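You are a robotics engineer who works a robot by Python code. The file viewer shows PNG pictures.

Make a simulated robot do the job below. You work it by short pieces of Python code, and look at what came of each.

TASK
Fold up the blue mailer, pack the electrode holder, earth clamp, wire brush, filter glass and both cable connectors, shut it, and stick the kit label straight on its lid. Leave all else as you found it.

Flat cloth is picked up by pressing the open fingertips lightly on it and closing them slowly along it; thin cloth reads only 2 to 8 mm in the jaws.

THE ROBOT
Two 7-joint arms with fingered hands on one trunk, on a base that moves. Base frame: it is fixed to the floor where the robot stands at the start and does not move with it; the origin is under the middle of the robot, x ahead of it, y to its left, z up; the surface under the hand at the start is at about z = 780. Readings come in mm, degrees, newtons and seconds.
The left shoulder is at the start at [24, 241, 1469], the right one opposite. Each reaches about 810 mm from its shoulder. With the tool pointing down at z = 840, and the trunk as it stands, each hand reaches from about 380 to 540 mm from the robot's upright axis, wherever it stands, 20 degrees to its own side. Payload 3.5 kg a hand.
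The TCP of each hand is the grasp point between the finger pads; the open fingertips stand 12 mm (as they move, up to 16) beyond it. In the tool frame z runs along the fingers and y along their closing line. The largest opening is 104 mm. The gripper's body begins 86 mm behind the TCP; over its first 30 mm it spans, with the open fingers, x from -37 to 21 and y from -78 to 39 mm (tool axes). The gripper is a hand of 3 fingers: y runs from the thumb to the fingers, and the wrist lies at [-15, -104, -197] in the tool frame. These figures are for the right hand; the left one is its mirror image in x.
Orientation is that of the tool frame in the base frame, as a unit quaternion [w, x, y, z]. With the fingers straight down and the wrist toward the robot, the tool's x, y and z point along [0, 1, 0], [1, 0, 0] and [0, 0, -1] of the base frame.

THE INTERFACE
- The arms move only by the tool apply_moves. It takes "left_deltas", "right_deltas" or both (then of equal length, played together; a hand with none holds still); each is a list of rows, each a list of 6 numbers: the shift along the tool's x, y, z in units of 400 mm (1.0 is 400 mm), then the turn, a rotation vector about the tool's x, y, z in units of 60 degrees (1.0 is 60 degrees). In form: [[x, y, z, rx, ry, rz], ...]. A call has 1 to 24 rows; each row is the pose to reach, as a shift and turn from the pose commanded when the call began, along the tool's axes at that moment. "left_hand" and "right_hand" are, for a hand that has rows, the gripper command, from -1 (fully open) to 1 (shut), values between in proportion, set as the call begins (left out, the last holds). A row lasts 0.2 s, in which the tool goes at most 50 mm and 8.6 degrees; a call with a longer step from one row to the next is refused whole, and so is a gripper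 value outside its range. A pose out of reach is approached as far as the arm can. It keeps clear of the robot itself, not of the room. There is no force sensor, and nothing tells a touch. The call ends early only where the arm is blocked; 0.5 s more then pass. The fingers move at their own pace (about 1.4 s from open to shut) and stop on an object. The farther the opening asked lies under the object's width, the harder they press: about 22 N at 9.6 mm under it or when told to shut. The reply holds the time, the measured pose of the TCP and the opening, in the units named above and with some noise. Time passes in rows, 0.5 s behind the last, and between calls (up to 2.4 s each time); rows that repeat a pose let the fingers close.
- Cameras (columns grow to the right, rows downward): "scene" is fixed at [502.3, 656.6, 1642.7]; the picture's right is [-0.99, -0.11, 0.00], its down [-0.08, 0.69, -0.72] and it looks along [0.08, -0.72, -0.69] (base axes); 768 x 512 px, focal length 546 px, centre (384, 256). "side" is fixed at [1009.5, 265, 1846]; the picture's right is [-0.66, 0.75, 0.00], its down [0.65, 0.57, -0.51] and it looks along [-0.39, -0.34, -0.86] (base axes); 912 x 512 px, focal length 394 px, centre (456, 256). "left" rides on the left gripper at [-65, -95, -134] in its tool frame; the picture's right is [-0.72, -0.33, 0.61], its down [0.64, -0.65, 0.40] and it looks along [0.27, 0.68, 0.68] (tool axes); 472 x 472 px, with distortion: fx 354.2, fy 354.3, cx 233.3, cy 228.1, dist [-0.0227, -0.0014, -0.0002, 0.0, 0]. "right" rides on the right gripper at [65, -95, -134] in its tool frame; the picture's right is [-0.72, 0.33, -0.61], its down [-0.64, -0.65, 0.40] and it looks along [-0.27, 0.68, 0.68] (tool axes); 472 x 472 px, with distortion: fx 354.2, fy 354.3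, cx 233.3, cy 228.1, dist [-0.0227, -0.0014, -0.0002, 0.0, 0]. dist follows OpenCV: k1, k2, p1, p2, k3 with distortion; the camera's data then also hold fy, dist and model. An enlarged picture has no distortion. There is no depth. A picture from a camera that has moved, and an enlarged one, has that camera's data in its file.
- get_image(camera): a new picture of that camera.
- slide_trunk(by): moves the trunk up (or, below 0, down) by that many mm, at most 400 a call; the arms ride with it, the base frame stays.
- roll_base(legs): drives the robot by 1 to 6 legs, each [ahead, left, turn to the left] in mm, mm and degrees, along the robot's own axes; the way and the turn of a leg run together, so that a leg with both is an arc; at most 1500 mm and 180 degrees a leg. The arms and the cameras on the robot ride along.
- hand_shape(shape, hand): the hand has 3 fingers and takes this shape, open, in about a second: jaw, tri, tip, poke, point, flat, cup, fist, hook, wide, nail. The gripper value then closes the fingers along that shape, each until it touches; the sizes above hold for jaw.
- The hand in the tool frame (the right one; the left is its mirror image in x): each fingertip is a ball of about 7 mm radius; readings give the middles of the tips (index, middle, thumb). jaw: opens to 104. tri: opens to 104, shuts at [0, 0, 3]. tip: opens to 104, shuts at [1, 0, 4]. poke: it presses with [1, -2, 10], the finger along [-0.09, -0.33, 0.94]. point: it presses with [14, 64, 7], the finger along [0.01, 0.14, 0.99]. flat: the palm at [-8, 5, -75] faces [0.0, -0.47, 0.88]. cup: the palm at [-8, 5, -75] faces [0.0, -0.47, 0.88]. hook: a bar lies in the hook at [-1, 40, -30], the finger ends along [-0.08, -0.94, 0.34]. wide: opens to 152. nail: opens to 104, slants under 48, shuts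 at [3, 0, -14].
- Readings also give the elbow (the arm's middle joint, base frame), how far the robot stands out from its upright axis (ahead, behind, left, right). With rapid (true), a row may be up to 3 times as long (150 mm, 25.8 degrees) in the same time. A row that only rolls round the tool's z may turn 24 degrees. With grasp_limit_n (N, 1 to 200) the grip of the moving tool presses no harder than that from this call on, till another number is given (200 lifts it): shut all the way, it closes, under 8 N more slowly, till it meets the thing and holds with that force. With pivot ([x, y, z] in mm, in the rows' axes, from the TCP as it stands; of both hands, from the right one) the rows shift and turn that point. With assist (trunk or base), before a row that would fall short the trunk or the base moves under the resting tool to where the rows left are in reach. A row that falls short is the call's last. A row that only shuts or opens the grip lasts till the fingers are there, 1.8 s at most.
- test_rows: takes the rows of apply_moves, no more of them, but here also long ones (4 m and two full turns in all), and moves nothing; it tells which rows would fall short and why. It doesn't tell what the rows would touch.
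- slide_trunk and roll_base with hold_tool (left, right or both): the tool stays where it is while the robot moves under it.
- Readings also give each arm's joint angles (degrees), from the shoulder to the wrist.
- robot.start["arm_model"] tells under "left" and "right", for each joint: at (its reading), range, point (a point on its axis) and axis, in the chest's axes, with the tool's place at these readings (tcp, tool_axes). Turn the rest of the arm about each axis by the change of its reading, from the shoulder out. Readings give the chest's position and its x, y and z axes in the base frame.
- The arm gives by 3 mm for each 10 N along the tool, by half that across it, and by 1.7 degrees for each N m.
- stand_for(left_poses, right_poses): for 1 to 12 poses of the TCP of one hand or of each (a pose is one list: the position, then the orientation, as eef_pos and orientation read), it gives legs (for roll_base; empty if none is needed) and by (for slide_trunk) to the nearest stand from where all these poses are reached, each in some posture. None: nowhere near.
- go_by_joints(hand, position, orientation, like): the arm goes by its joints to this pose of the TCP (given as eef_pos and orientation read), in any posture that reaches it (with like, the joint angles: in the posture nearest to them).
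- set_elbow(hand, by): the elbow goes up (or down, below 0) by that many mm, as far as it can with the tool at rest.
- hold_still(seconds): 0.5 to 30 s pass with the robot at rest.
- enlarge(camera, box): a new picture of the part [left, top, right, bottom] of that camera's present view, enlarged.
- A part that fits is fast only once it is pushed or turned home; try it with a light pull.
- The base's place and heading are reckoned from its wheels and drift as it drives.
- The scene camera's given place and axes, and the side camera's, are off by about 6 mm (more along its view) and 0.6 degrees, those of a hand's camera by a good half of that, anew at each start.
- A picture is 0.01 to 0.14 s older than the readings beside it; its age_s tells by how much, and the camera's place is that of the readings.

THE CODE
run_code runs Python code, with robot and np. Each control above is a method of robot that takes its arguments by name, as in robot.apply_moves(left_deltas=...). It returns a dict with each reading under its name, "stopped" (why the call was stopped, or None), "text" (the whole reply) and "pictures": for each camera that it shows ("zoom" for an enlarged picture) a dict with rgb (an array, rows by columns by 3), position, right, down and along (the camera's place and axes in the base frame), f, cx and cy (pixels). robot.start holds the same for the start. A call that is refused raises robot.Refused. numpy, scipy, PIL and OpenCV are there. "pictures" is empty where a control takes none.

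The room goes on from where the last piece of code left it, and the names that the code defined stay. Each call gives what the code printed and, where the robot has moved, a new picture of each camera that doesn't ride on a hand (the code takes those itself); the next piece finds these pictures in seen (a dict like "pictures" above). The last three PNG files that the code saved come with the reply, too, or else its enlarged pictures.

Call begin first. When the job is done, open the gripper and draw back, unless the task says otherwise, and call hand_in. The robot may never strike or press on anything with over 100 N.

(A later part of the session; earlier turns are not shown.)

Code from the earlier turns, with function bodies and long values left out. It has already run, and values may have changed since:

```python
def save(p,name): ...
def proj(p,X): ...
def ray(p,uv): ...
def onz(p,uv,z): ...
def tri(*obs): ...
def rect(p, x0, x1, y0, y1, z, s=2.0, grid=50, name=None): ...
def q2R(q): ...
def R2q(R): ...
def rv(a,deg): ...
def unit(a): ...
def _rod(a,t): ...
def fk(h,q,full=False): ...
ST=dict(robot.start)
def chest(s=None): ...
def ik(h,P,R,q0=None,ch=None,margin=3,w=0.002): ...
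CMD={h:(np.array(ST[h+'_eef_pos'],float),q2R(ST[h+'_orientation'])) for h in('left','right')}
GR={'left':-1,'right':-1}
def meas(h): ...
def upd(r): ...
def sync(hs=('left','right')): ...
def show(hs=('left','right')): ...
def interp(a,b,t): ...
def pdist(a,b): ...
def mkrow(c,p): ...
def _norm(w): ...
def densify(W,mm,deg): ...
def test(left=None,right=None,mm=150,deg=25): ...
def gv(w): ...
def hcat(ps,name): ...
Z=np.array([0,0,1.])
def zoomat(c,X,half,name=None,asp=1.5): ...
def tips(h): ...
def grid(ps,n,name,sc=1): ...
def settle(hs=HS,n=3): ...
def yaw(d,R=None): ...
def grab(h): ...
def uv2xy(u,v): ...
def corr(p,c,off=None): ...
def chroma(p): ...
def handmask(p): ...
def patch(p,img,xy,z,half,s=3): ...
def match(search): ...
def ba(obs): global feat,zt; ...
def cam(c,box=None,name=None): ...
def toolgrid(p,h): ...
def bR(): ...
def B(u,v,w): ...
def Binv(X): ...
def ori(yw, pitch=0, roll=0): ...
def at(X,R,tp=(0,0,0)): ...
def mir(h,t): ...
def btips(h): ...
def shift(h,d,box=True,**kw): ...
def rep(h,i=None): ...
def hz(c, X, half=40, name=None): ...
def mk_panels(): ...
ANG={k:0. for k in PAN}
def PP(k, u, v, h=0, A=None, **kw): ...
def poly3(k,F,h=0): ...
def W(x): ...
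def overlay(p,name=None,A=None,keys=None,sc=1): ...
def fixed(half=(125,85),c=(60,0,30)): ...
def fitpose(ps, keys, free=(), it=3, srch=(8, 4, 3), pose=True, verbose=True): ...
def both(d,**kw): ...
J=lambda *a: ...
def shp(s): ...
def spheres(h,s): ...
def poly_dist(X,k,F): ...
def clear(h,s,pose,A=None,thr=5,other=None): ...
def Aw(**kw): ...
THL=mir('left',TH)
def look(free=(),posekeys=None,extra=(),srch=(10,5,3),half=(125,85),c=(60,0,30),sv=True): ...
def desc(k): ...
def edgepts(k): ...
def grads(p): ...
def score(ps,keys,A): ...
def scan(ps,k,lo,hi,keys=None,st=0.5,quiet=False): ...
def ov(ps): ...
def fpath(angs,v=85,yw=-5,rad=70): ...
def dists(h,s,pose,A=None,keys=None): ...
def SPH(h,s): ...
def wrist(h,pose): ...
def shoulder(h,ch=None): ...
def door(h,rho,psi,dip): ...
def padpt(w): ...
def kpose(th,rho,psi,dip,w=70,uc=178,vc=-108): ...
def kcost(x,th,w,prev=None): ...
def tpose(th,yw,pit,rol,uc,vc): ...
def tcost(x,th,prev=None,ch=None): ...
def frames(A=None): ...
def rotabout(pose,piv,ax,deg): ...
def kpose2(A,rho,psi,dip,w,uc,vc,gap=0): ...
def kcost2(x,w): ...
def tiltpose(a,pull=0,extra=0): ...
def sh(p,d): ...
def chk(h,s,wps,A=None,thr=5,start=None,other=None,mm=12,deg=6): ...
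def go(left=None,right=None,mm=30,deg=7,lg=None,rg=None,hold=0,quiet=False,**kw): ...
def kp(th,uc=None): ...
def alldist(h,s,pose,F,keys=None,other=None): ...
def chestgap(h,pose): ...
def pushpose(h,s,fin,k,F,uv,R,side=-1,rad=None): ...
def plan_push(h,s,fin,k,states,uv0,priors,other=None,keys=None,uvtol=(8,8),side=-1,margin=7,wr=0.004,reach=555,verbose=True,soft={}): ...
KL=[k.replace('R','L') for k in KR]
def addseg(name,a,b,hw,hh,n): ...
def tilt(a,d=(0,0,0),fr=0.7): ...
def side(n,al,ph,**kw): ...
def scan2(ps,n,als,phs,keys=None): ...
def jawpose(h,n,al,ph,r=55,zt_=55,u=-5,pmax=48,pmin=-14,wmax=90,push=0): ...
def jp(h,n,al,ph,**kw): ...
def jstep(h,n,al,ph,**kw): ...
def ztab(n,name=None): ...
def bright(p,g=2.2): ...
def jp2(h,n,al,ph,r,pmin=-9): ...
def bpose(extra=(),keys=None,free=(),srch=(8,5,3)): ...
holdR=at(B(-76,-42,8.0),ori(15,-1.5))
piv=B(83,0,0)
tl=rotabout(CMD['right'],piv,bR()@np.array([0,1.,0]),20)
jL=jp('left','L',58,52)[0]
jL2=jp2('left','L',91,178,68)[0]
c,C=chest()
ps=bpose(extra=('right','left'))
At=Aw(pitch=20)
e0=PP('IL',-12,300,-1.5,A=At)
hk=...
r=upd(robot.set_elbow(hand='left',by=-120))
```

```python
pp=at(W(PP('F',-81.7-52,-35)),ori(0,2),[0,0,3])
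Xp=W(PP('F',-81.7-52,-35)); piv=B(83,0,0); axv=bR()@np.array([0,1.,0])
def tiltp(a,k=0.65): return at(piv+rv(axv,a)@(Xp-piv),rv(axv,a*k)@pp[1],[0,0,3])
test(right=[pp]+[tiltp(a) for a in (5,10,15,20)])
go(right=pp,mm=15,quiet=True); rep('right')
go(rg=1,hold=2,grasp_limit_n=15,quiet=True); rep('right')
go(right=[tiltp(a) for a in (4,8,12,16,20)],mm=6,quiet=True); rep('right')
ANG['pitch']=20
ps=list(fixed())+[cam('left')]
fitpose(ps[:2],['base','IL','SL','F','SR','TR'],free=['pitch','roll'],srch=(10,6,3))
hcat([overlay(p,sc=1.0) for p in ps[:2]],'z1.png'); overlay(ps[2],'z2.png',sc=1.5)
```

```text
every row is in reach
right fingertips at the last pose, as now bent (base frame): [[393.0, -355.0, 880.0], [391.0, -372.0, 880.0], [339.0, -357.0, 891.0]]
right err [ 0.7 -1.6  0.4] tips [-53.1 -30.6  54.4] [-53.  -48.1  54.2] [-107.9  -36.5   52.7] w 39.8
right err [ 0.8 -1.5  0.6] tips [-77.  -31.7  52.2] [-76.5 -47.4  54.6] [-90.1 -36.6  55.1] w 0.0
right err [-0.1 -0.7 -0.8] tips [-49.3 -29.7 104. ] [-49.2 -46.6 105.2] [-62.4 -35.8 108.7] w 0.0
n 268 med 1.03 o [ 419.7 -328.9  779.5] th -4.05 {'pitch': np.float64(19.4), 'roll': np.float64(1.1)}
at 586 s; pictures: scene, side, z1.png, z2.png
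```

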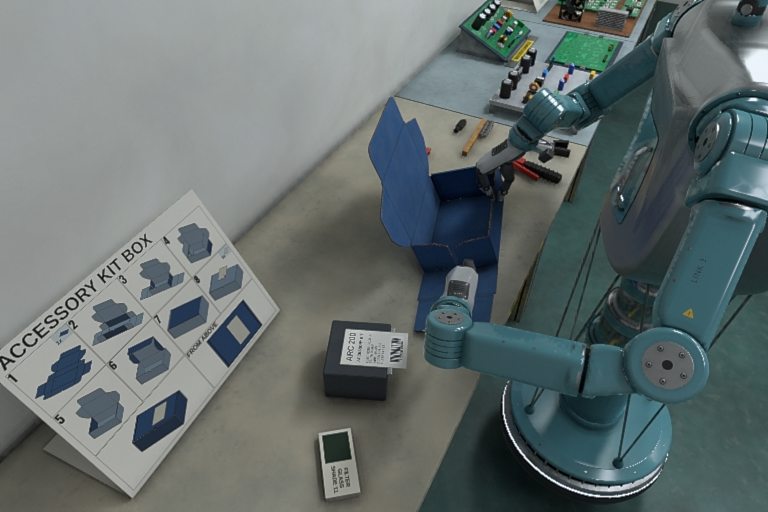

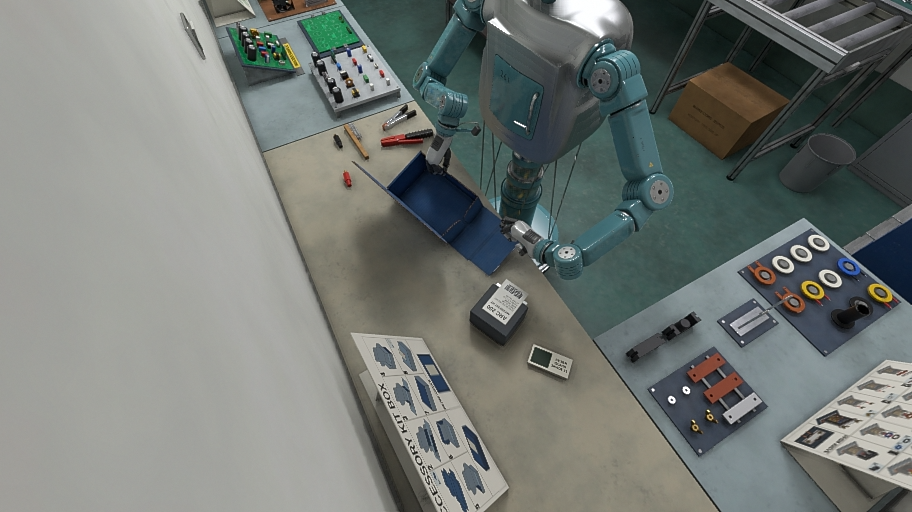

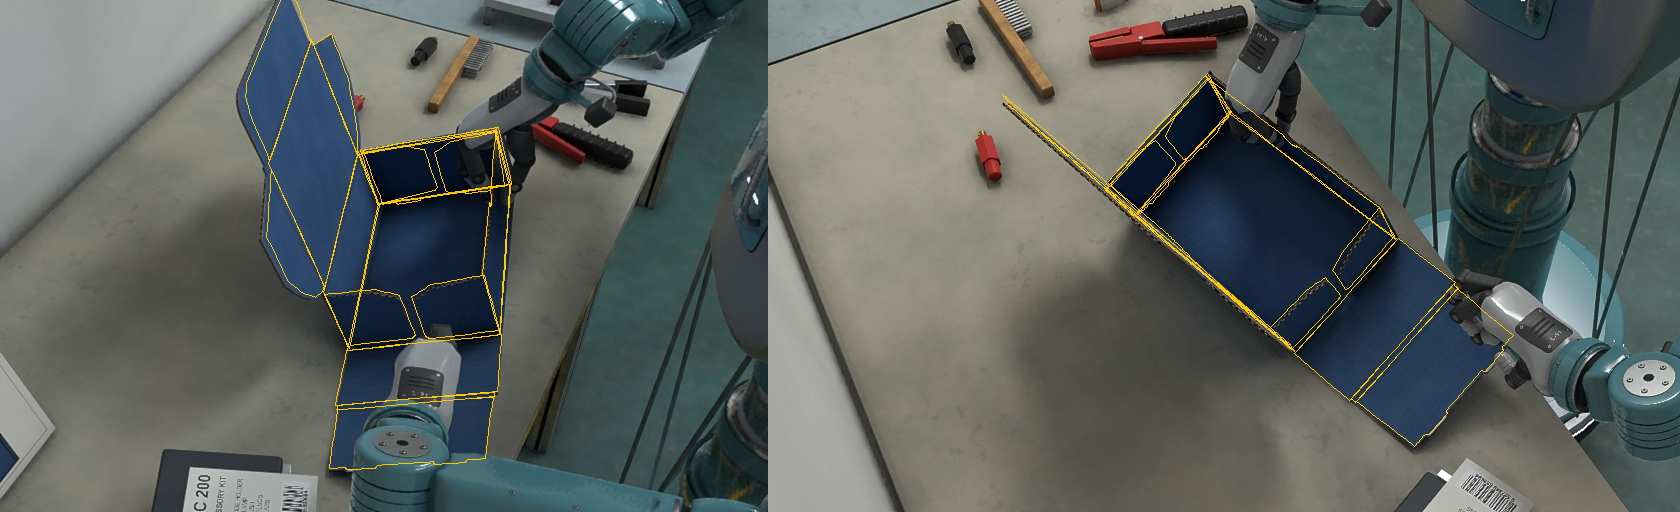

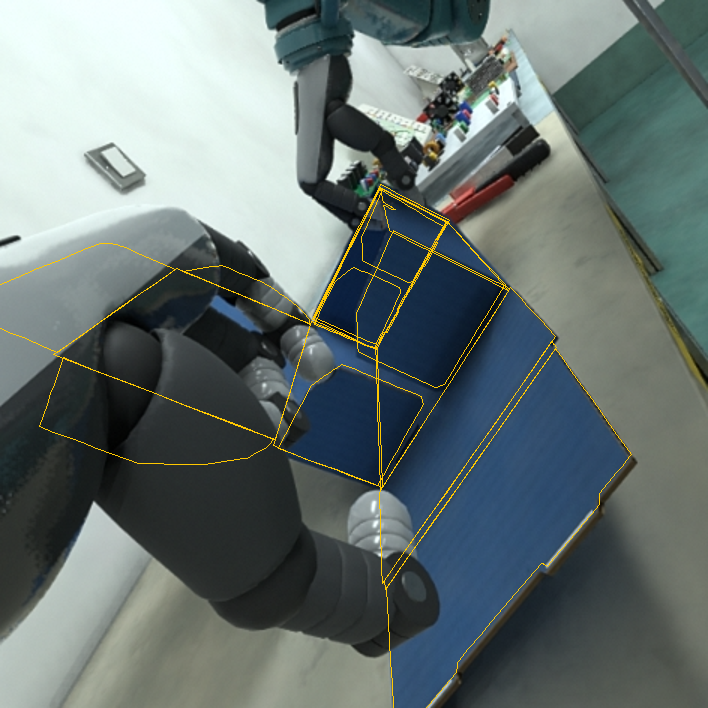

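```python
ANG['roll']=0; ANG['pitch']=19.6
e0=PP('IL',-12,300,-1.5); print(e0)
hk=[at(B(e0[0],320,e0[2]-13),ori(-90,30),THL),at(B(e0[0],288,e0[2]-13),ori(-90,30),THL)]
chk('left','nail',hk)
go(left=hk[0],mm=15,quiet=True); rep('left')
p1=cam('left')
go(left=hk[1],mm=8,quiet=True); rep('left')
p2=cam('left')
hcat([overlay(p,sc=1.5) for p in (p1,p2)],'z2.png')
```

```text
[ -6.6 300.   31.4]
n 11 reach 514 {'t2-table': (3.6, 7), 't3-table': (4.1, 7), 't3-IL': (4.7, 9)}
left err [ 0.2 -0.8 -0.5] tips [ -6.  266.6  46.5] [  2.7 311.7  59.4] [ -6.5 320.3  17.7] w 46.2
left err [ 0.5  1.1 -1.9] tips [ -5.7 236.4  45.1] [  2.7 281.6  58.1] [ -6.4 290.2  16.4] w 45.8
at 589 s; pictures: scene, side, z2.png
```

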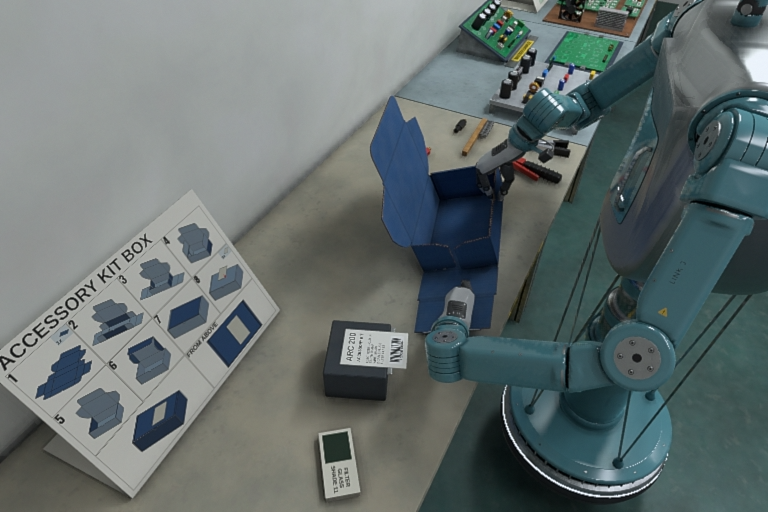

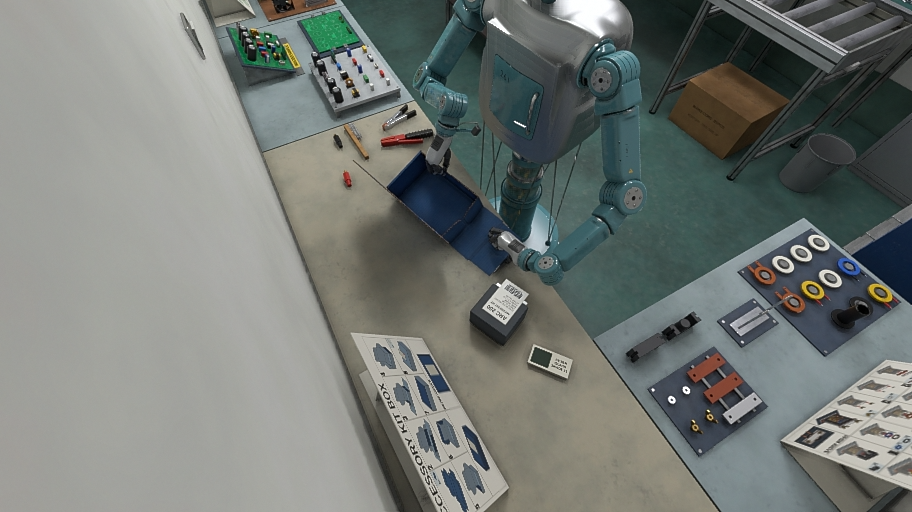

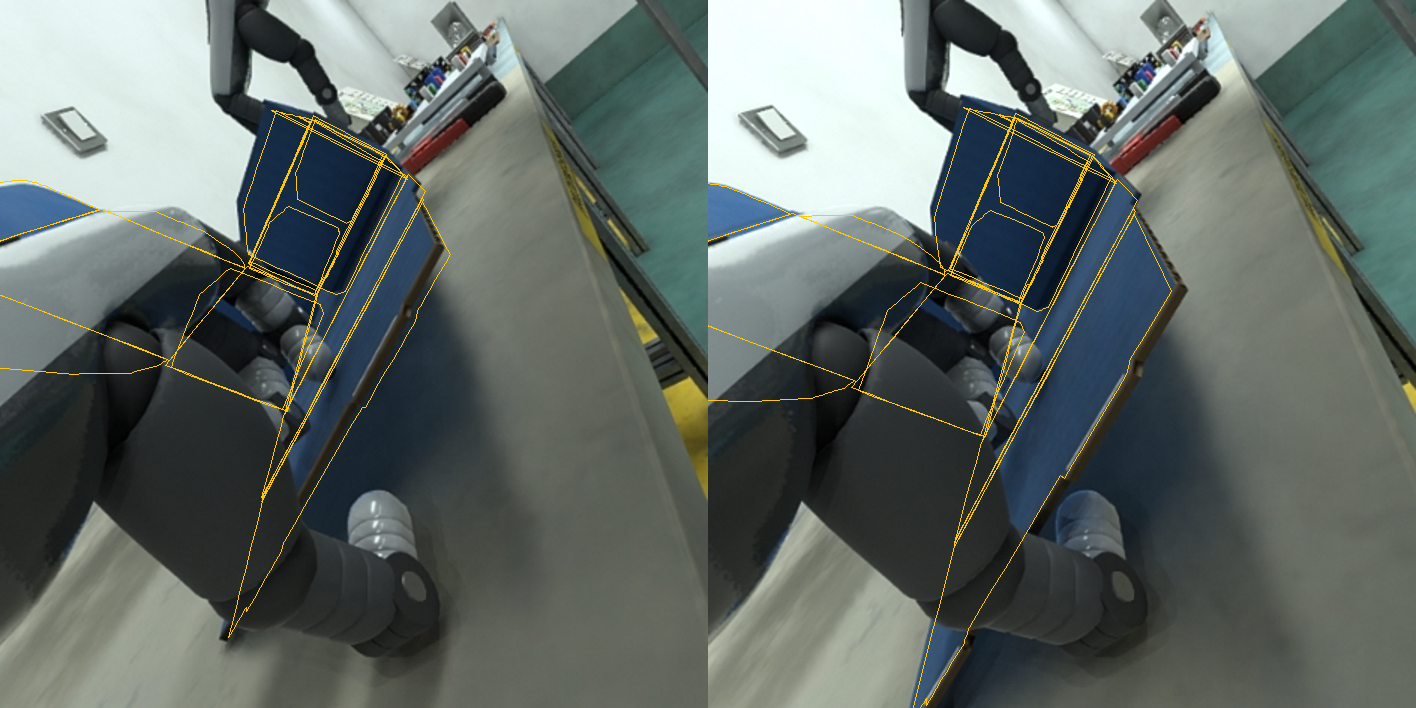

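```python
go(left=sh(CMD['left'],[0,-2,2]),quiet=True); rep('left')
go(right=[tiltp(a) for a in (16,12,8,4,0.5)],mm=6,quiet=True); rep('right'); rep('left')
go(rg=gv(40),hold=1,quiet=True)
go(right=sh(CMD['right'],[0,0,70]),quiet=True,mm=15)
ANG['pitch']=0; ANG.update(side('L',6,4))
ps=list(fixed())+[cam('left')]
fitpose(ps[:2],['base','F','SR','TR','IL','SL'],free=['roll','pitch','SL'],srch=(10,6,3))
hcat([overlay(p,sc=1.0) for p in ps[:2]],'z1.png'); overlay(ps[2],'z2.png',sc=1.5)
```

```text
left err [-0.3 -1.  -3.2] tips [ -7.  231.9  44.9] [  1.9 277.4  58.8] [ -7.2 286.   17.1] w 45.7
right err [-0.1 -0.7 -0.2] tips [-76.  -28.2  54.8] [-75.1 -44.8  55.2] [-88.5 -31.8  55.1] w 0.4
left err [-0.3 -1.  -3.4] tips [ -7.2 232.4  46. ] [  1.8 277.4  58.6] [ -7.2 286.   16.9] w 46.7
n 240 med 0.54 o [ 416.5 -327.8  779.5] th -5.75 {'roll': np.float64(1.8), 'pitch': np.float64(1.4), 'SL': np.float64(4.3)}
at 596 s; pictures: scene, side, z1.png, z2.png
```

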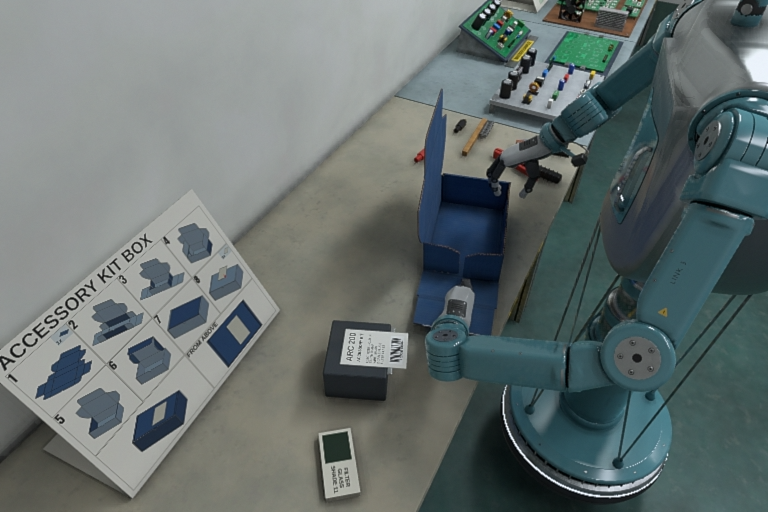

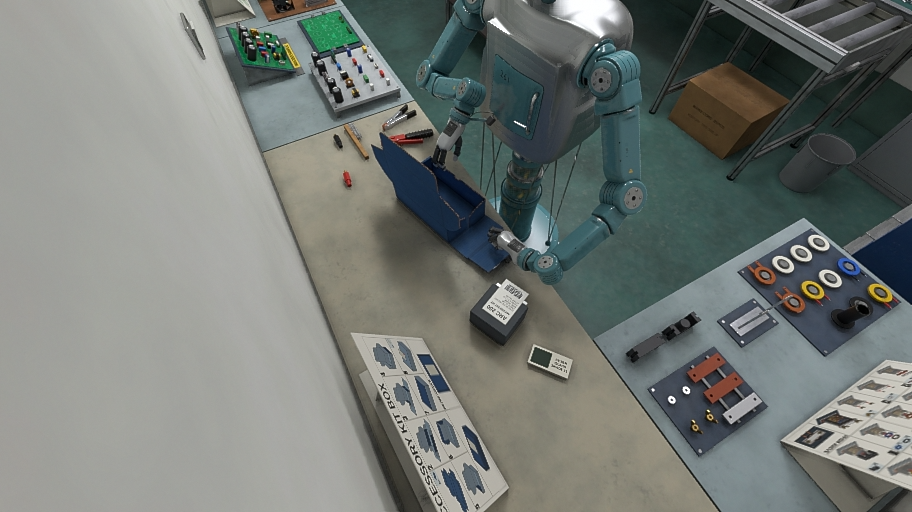

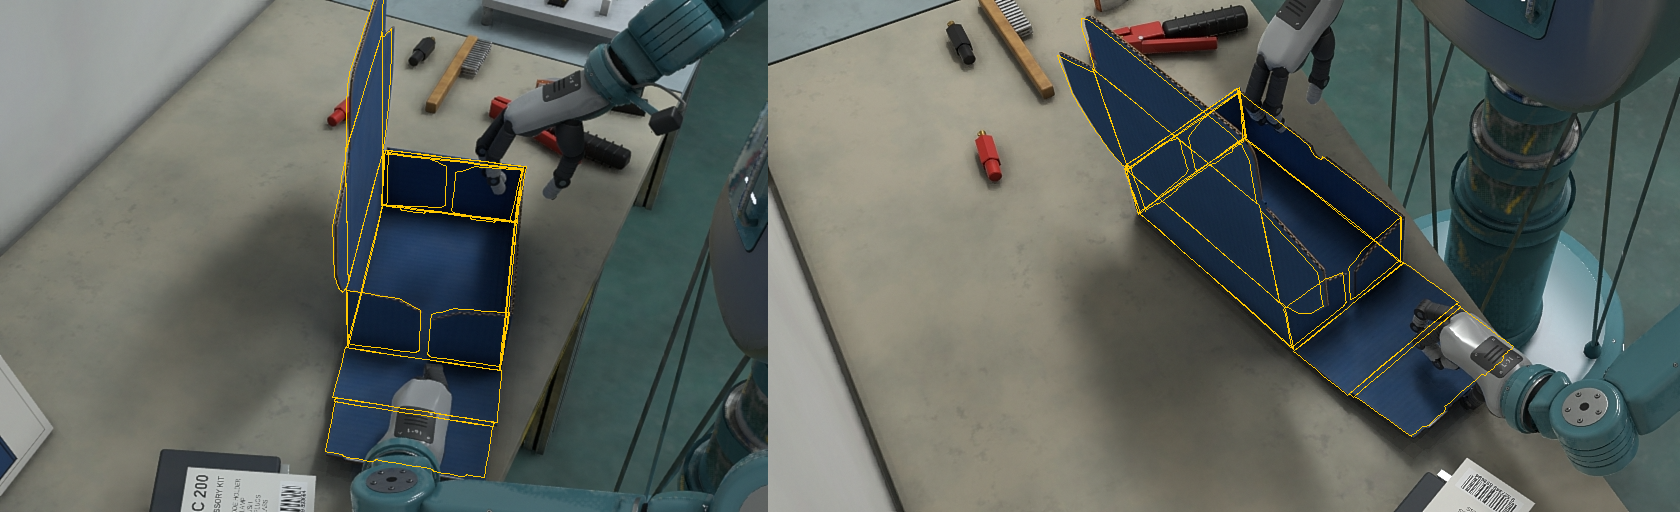

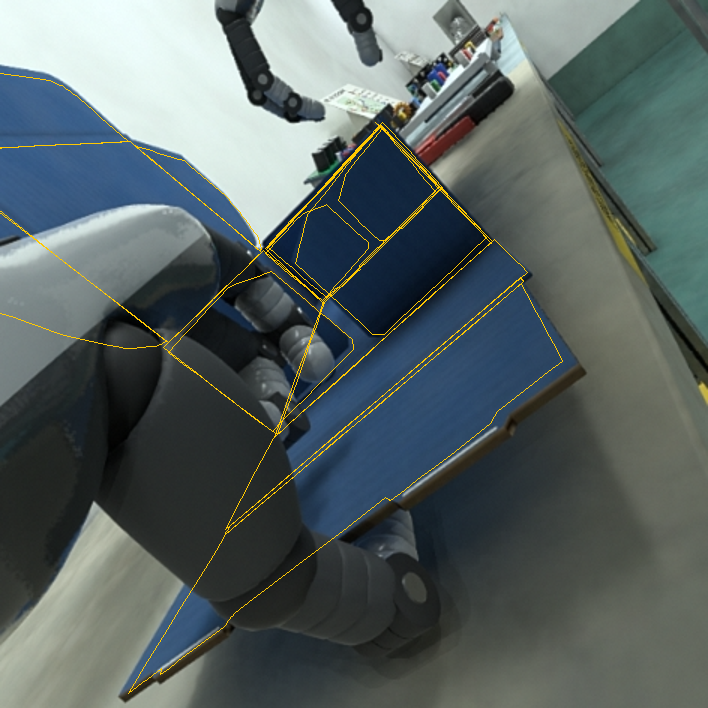

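```python
ANG['roll']=0; ANG['pitch']=0; ANG.update(side('L',7,4))
holdR=at(B(-76,-42,8.0),ori(15,-1.5))
wp=[sh(holdR,[0,0,115]),sh(holdR,[0,0,16])]
chk('right',104,wp); test(right=wp+[holdR])
go(right=wp[0],rg=-1,hold=2,quiet=True)
go(right=wp[1],mm=15,quiet=True); rep('right')
go(right=holdR,mm=4,quiet=True); rep('right'); rep('left')
ps=list(fixed())
fitpose(ps[:2],['base','F','SR','TR','IL','SL'],free=['SL','IL'],srch=(8,5,3))
hcat([overlay(p,sc=1.0) for p in ps[:2]],'z1.png')
sts=[(8,6),(18,20),(30,28),(45,28),(60,28),(75,28),(90,30),(90,50),(90,70),(90,90),(90,105)]
P1=plan_push('left','nail','t','IL',[side('L',*s) for s in sts],(-8,287),[ori(-90,np.interp(a+f,[14,75,120,200],[30,15,5,0])) for a,f in sts],other=('right',104,holdR),keys=KL,uvtol=(6,2))
test(left=P1)
```

```text
n 12 reach 346 {}
every row is in reach
right fingertips at the last pose, as now bent (base frame): [[362.0, -352.0, 783.0], [365.0, -369.0, 784.0], [308.0, -367.0, 785.0]]
right err [ 0.8 -1.3 -1.4] tips [-20.8 -22.4  18.4] [-15.5 -38.6  17.4] [-133.3  -59.5   22.7] w 96.8
right err [ 2.4 -0.1  5.5] tips [-19.  -21.4  10.8] [-15.4 -39.8  10.9] [-131.8  -58.2   12.1] w 95.5
left err [-0.5 -1.5 -2.3] tips [-11.1 230.9  47.2] [ -3.2 276.2  59.7] [-12.2 284.2  17.9] w 46.5
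n 259 med 0.50 o [ 418.  -326.9  779.5] th -5.62 {'SL': np.float64(7.4), 'IL': np.float64(4.1)}
0 [1.8 0.2 0.2 0.  0. ] c 0.0 wr [  8. 437. 146.] 504 {'t3-IL': 0.1}
1 [0. 0. 0. 0. 0.] c 0.0 wr [  8. 416. 199.] 465 {'t3-IL': 0.1}
2 [0. 0. 0. 0. 0.] c 0.0 wr [  8. 381. 245.] 430 {'t3-IL': 0.1}
3 [0. 0. 0. 0. 0.] c 0.0 wr [  8. 342. 281.] 404 {'t3-IL': 0.1}
4 [0. 0. 0. 0. 0.] c 0.0 wr [  8. 298. 306.] 388 {'t3-IL': 0.1}
5 [0. 0. 0. 0. 0.] c 0.0 wr [  8. 249. 322.] 381 {'t3-IL': 0.1}
6 [0. 0. 0. 0. 0.] c 0.0 wr [  8. 196. 326.] 386 {'t3-IL': 0.1}
7 [0. 0. 0. 0. 0.] c 0.0 wr [  8. 172. 315.] 396 {'t3-IL': 0.1}
8 [0. 0. 0. 0. 0.] c 0.0 wr [  8. 153. 299.] 408 {'t3-IL': 0.1}
9 [0. 0. 0. 0. 0.] c 0.0 wr [  8. 141. 278.] 420 {'t3-IL': 0.1}
10 [ 5.7 -0.1  1.4  0.   0. ] c 0.2 wr [  8. 119. 268.] 432 {'t2-IL': 1.9, 't3-IL': 0.1}
every row is in reach
left fingertips at the last pose, as now bent (base frame): [[412.0, -325.0, 850.0], [424.0, -296.0, 886.0], [417.0, -264.0, 857.0]]
at 603 s; pictures: scene, side, z1.png
```

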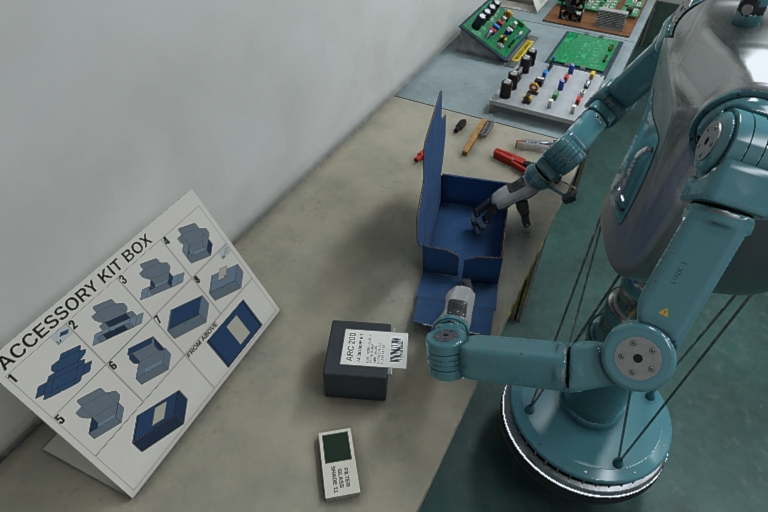

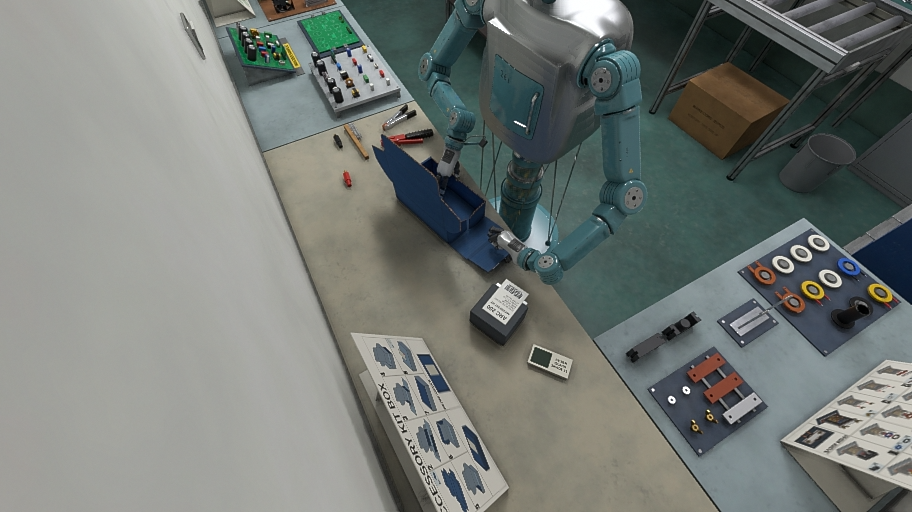

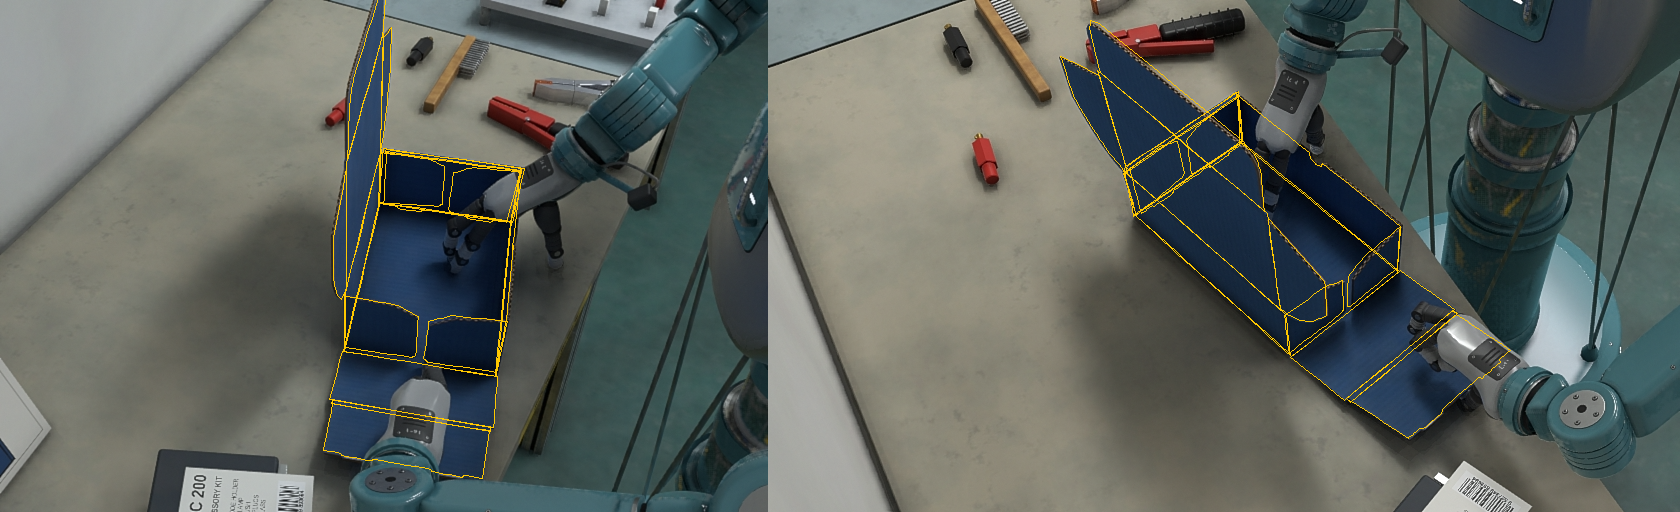

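```python
go(left=P1[:3],mm=8,quiet=True); rep('left'); rep('right')
go(left=P1[3:5],mm=8,quiet=True); rep('left'); rep('right')
ps=list(fixed())+[cam('left')]
scan2(ps[:2],'L',np.arange(40,80,2.),np.arange(10,50,3.))
hcat([overlay(p,sc=1.0) for p in ps[:2]],'z1.png'); overlay(ps[2],'z2.png',sc=1.5)
```

```text
left err [-0.2 -0.9 -2.3] tips [ -8.6 193.3 113.9] [  0.5 235.1 134.8] [ -8.2 251.1  95.3] w 46.7
right err [4.6 1.2 7.2] tips [-18.4 -20.8  13. ] [-13.9 -36.4  12. ] [-130.5  -57.6   14. ] w 97.4
left err [-0.4  0.3 -2.6] tips [ -8.7 128.9 152.8] [  0.4 167.9 178.4] [ -8.5 187.4 141.5] w 46.0
right err [4.3 0.6 7.2] tips [-18.6 -21.5  13. ] [-14.6 -37.9  11.8] [-130.7  -57.8   13.1] w 96.9
L [(17.4, 66.0, 16.0), (16.9, 64.0, 22.0), (16.7, 68.0, 10.0), (16.6, 66.0, 13.0)]
at 612 s; pictures: scene, side, z1.png, z2.png
```

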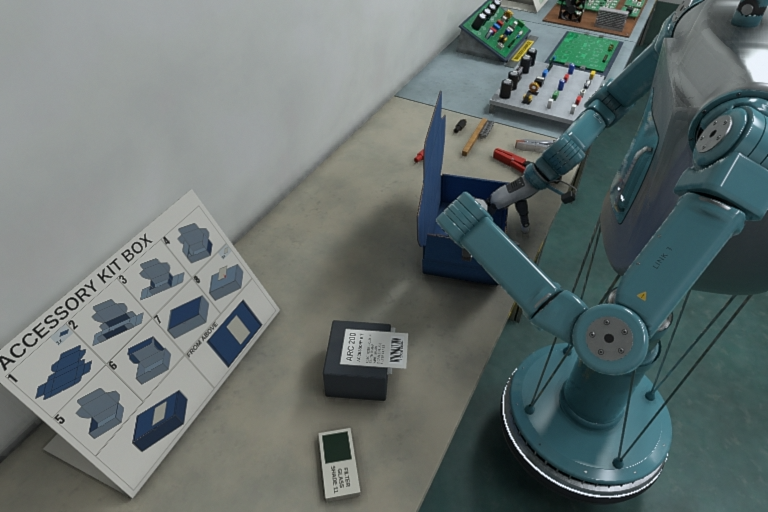

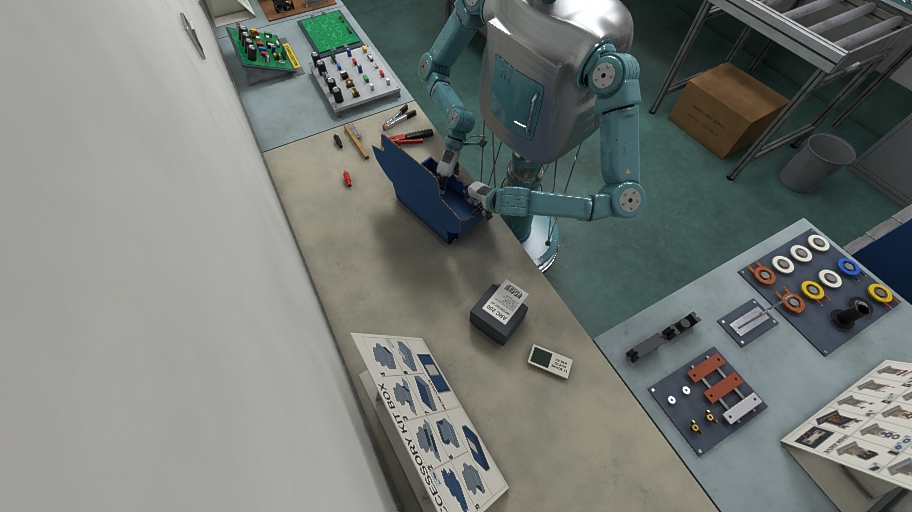

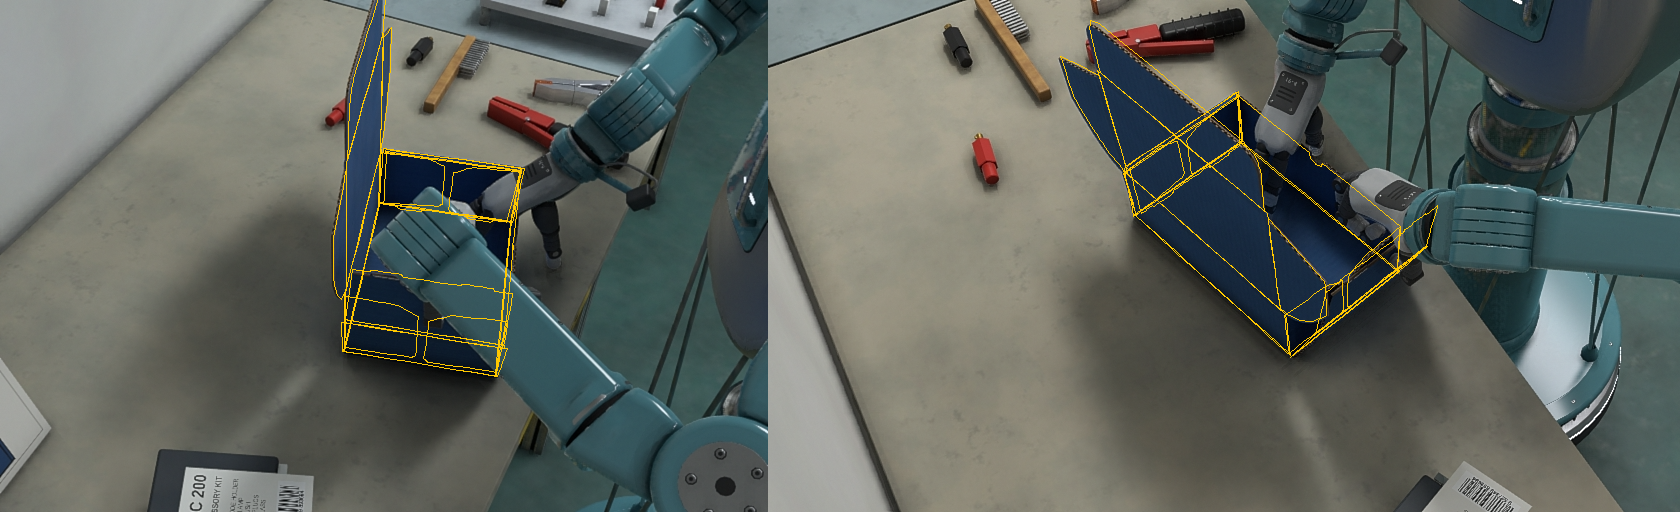

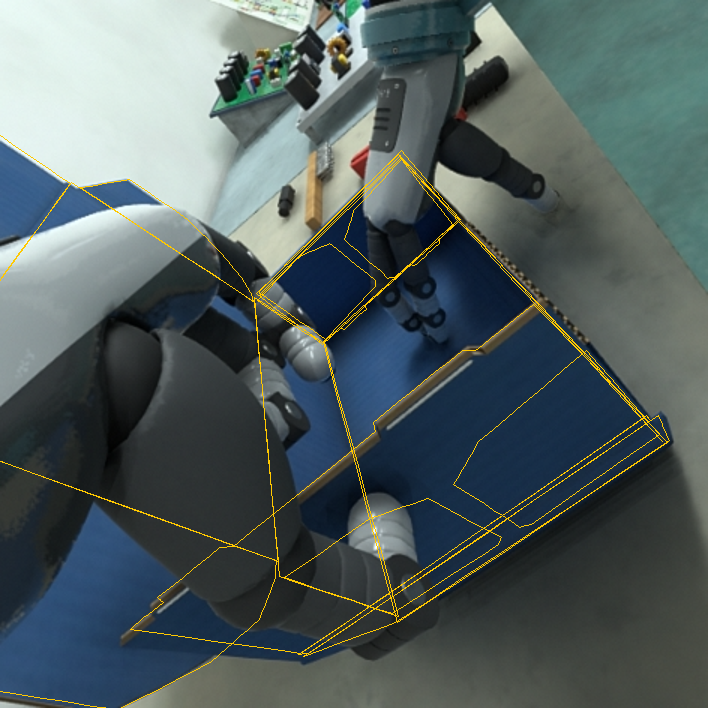

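```python
go(left=P1[5:7],mm=8,quiet=True); rep('left'); rep('right')
p1=cam('left'); o1=overlay(p1,A=side('L',90,30),sc=1.5)
go(left=P1[7:],mm=8,quiet=True); rep('left'); rep('right')
ANG.update(side('L',90,105))
ps=list(fixed())+[cam('left')]
hcat([overlay(p,sc=1.0) for p in ps[:2]],'z1.png'); hcat([o1,overlay(ps[2],sc=1.5)],'z2.png')
```

```text
left err [ 1.1 -0.8 -1.3] tips [ -7.1  46.1 154. ] [  1.9  81.6 184.3] [ -7.  106.2 149.6] w 46.9
right err [3.7 1.  6.5] tips [-19.2 -21.1  12.3] [-13.9 -37.4  11.2] [-131.4  -57.4   12.4] w 97.0
left err [ 0.5 -1.7 -2. ] tips [-6.3  1.  70.7] [  2.   30.5 107.1] [-7.6 60.8 77.5] w 46.5
right err [3.4 1.1 6.4] tips [-19.5 -21.   12.2] [-14.2 -37.3  11. ] [-131.7  -57.4   12.4] w 96.9
at 622 s; pictures: scene, side, z1.png, z2.png
```

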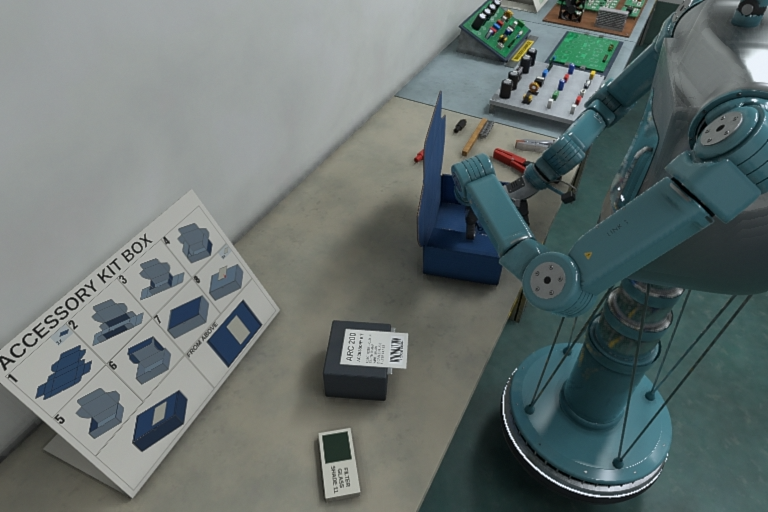

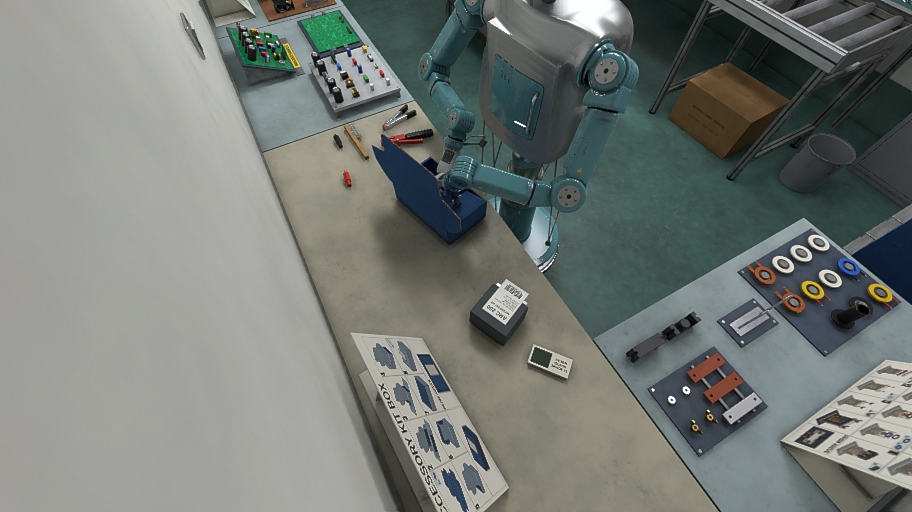

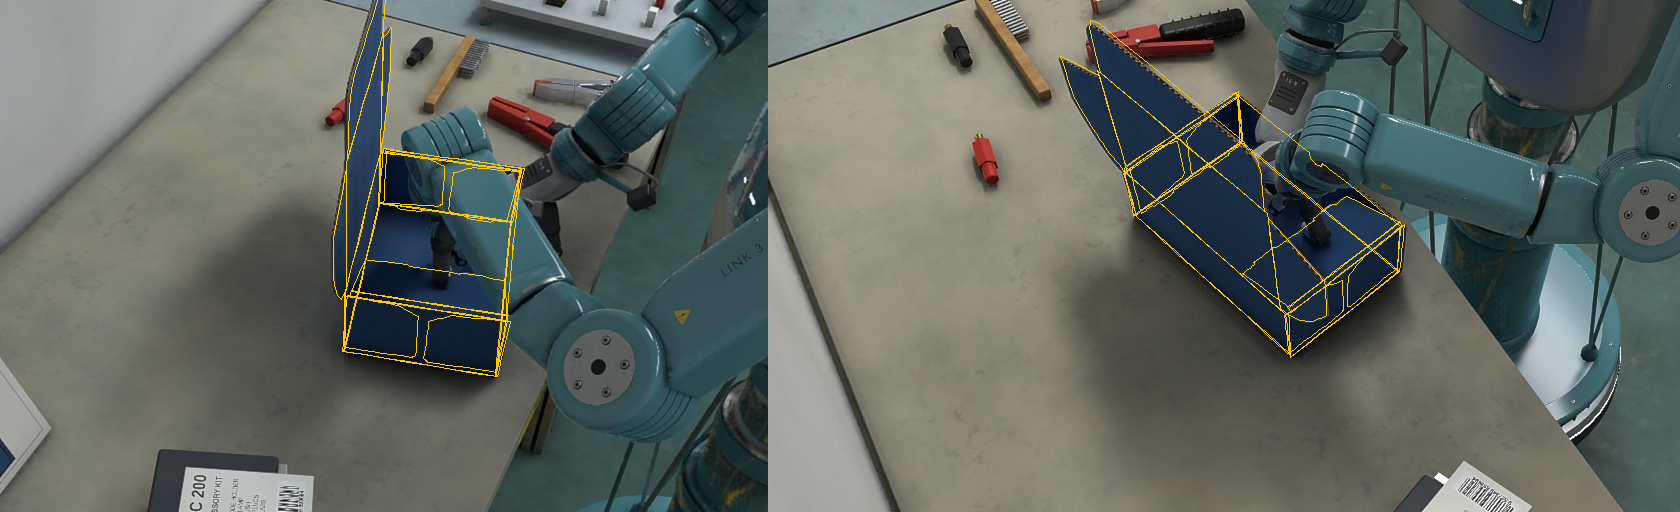

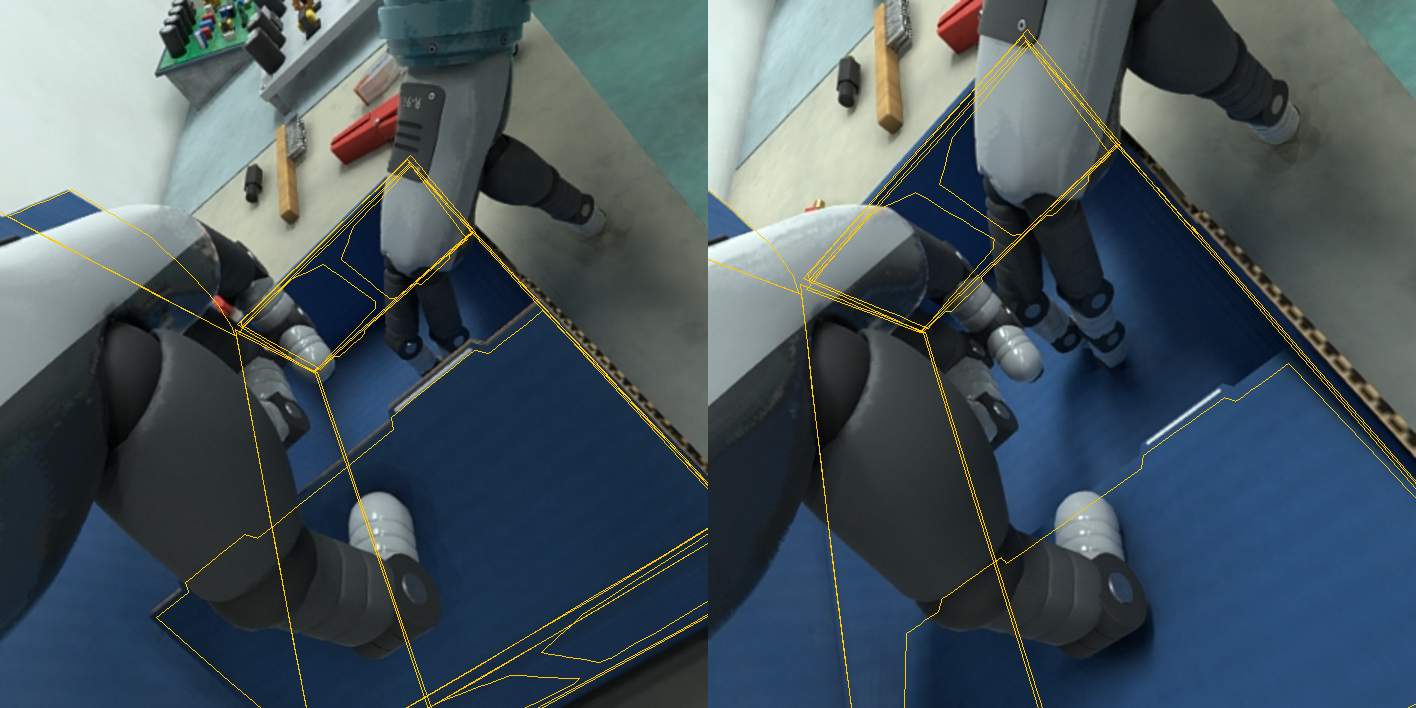

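```python
sb=[(85,95),(77,80),(68,65),(60,52)]
P2=plan_push('left','nail','t','IL',[side('L',*s) for s in sb],(-8,287),[ori(-90,2)]*4,other=('right',104,holdR),keys=KL,uvtol=(6,2))
go(left=P2,mm=10,quiet=True); rep('left')
go(left=[sh(CMD['left'],[0,4,30]),sh(CMD['left'],[0,64,50])],mm=15,quiet=True); rep('left')
r=upd(robot.hand_shape(shape='jaw',hand='left')); GR['left']=-1
go(lg=gv(80),hold=2,quiet=True,grasp_limit_n=200) if False else go(left=CMD['left'],lg=gv(80),hold=2,quiet=True,grasp_limit_n=200)
rep('left'); rep('right')
ps=list(fixed())+[cam('left')]
scan2(ps,'L',np.arange(50,86,2.),np.arange(40,85,3.))
hcat([overlay(p,sc=1.0) for p in ps[:2]],'z1.png'); overlay(ps[2],'z2.png',sc=1.5)
```

```text
0 [0. 0. 0. 0. 0.] c 0.0 wr [  8. 150. 277.] 417 {'t3-IL': 0.1}
1 [0. 0. 0. 0. 0.] c 0.0 wr [  8. 172. 301.] 401 {'t3-IL': 0.1}
2 [0. 0. 0. 0. 0.] c 0.0 wr [  8. 205. 317.] 387 {'t3-IL': 0.1}
3 [0. 0. 0. 0. 0.] c 0.0 wr [  8. 239. 322.] 380 {'t3-IL': 0.1}
left err [-0.6 -0.3 -1.9] tips [ -8.9  98.3 142.2] [ -0.  132.2 174.4] [ -8.7 158.5 141.1] w 46.5
left err [-1.  -0.8 -2.6] tips [ -9.3 161.8 191.4] [ -0.4 195.6 223.7] [ -9.1 222.  190.4] w 46.5
left err [-1.4 -1.1 -2.3] tips [-14.6 142.9 173.7] [  3.  143.6 174.9] [ -8.4 238.3 172.9] w 79.3
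right err [3.4 1.1 6.7] tips [-19.5 -21.   12.5] [-14.2 -37.3  11.4] [-131.7  -57.4   12.6] w 97.3
L [(32.7, 70.0, 70.0), (31.2, 70.0, 73.0), (31.0, 68.0, 70.0), (30.9, 70.0, 67.0)]
at 634 s; pictures: scene, side, z1.png, z2.png
```

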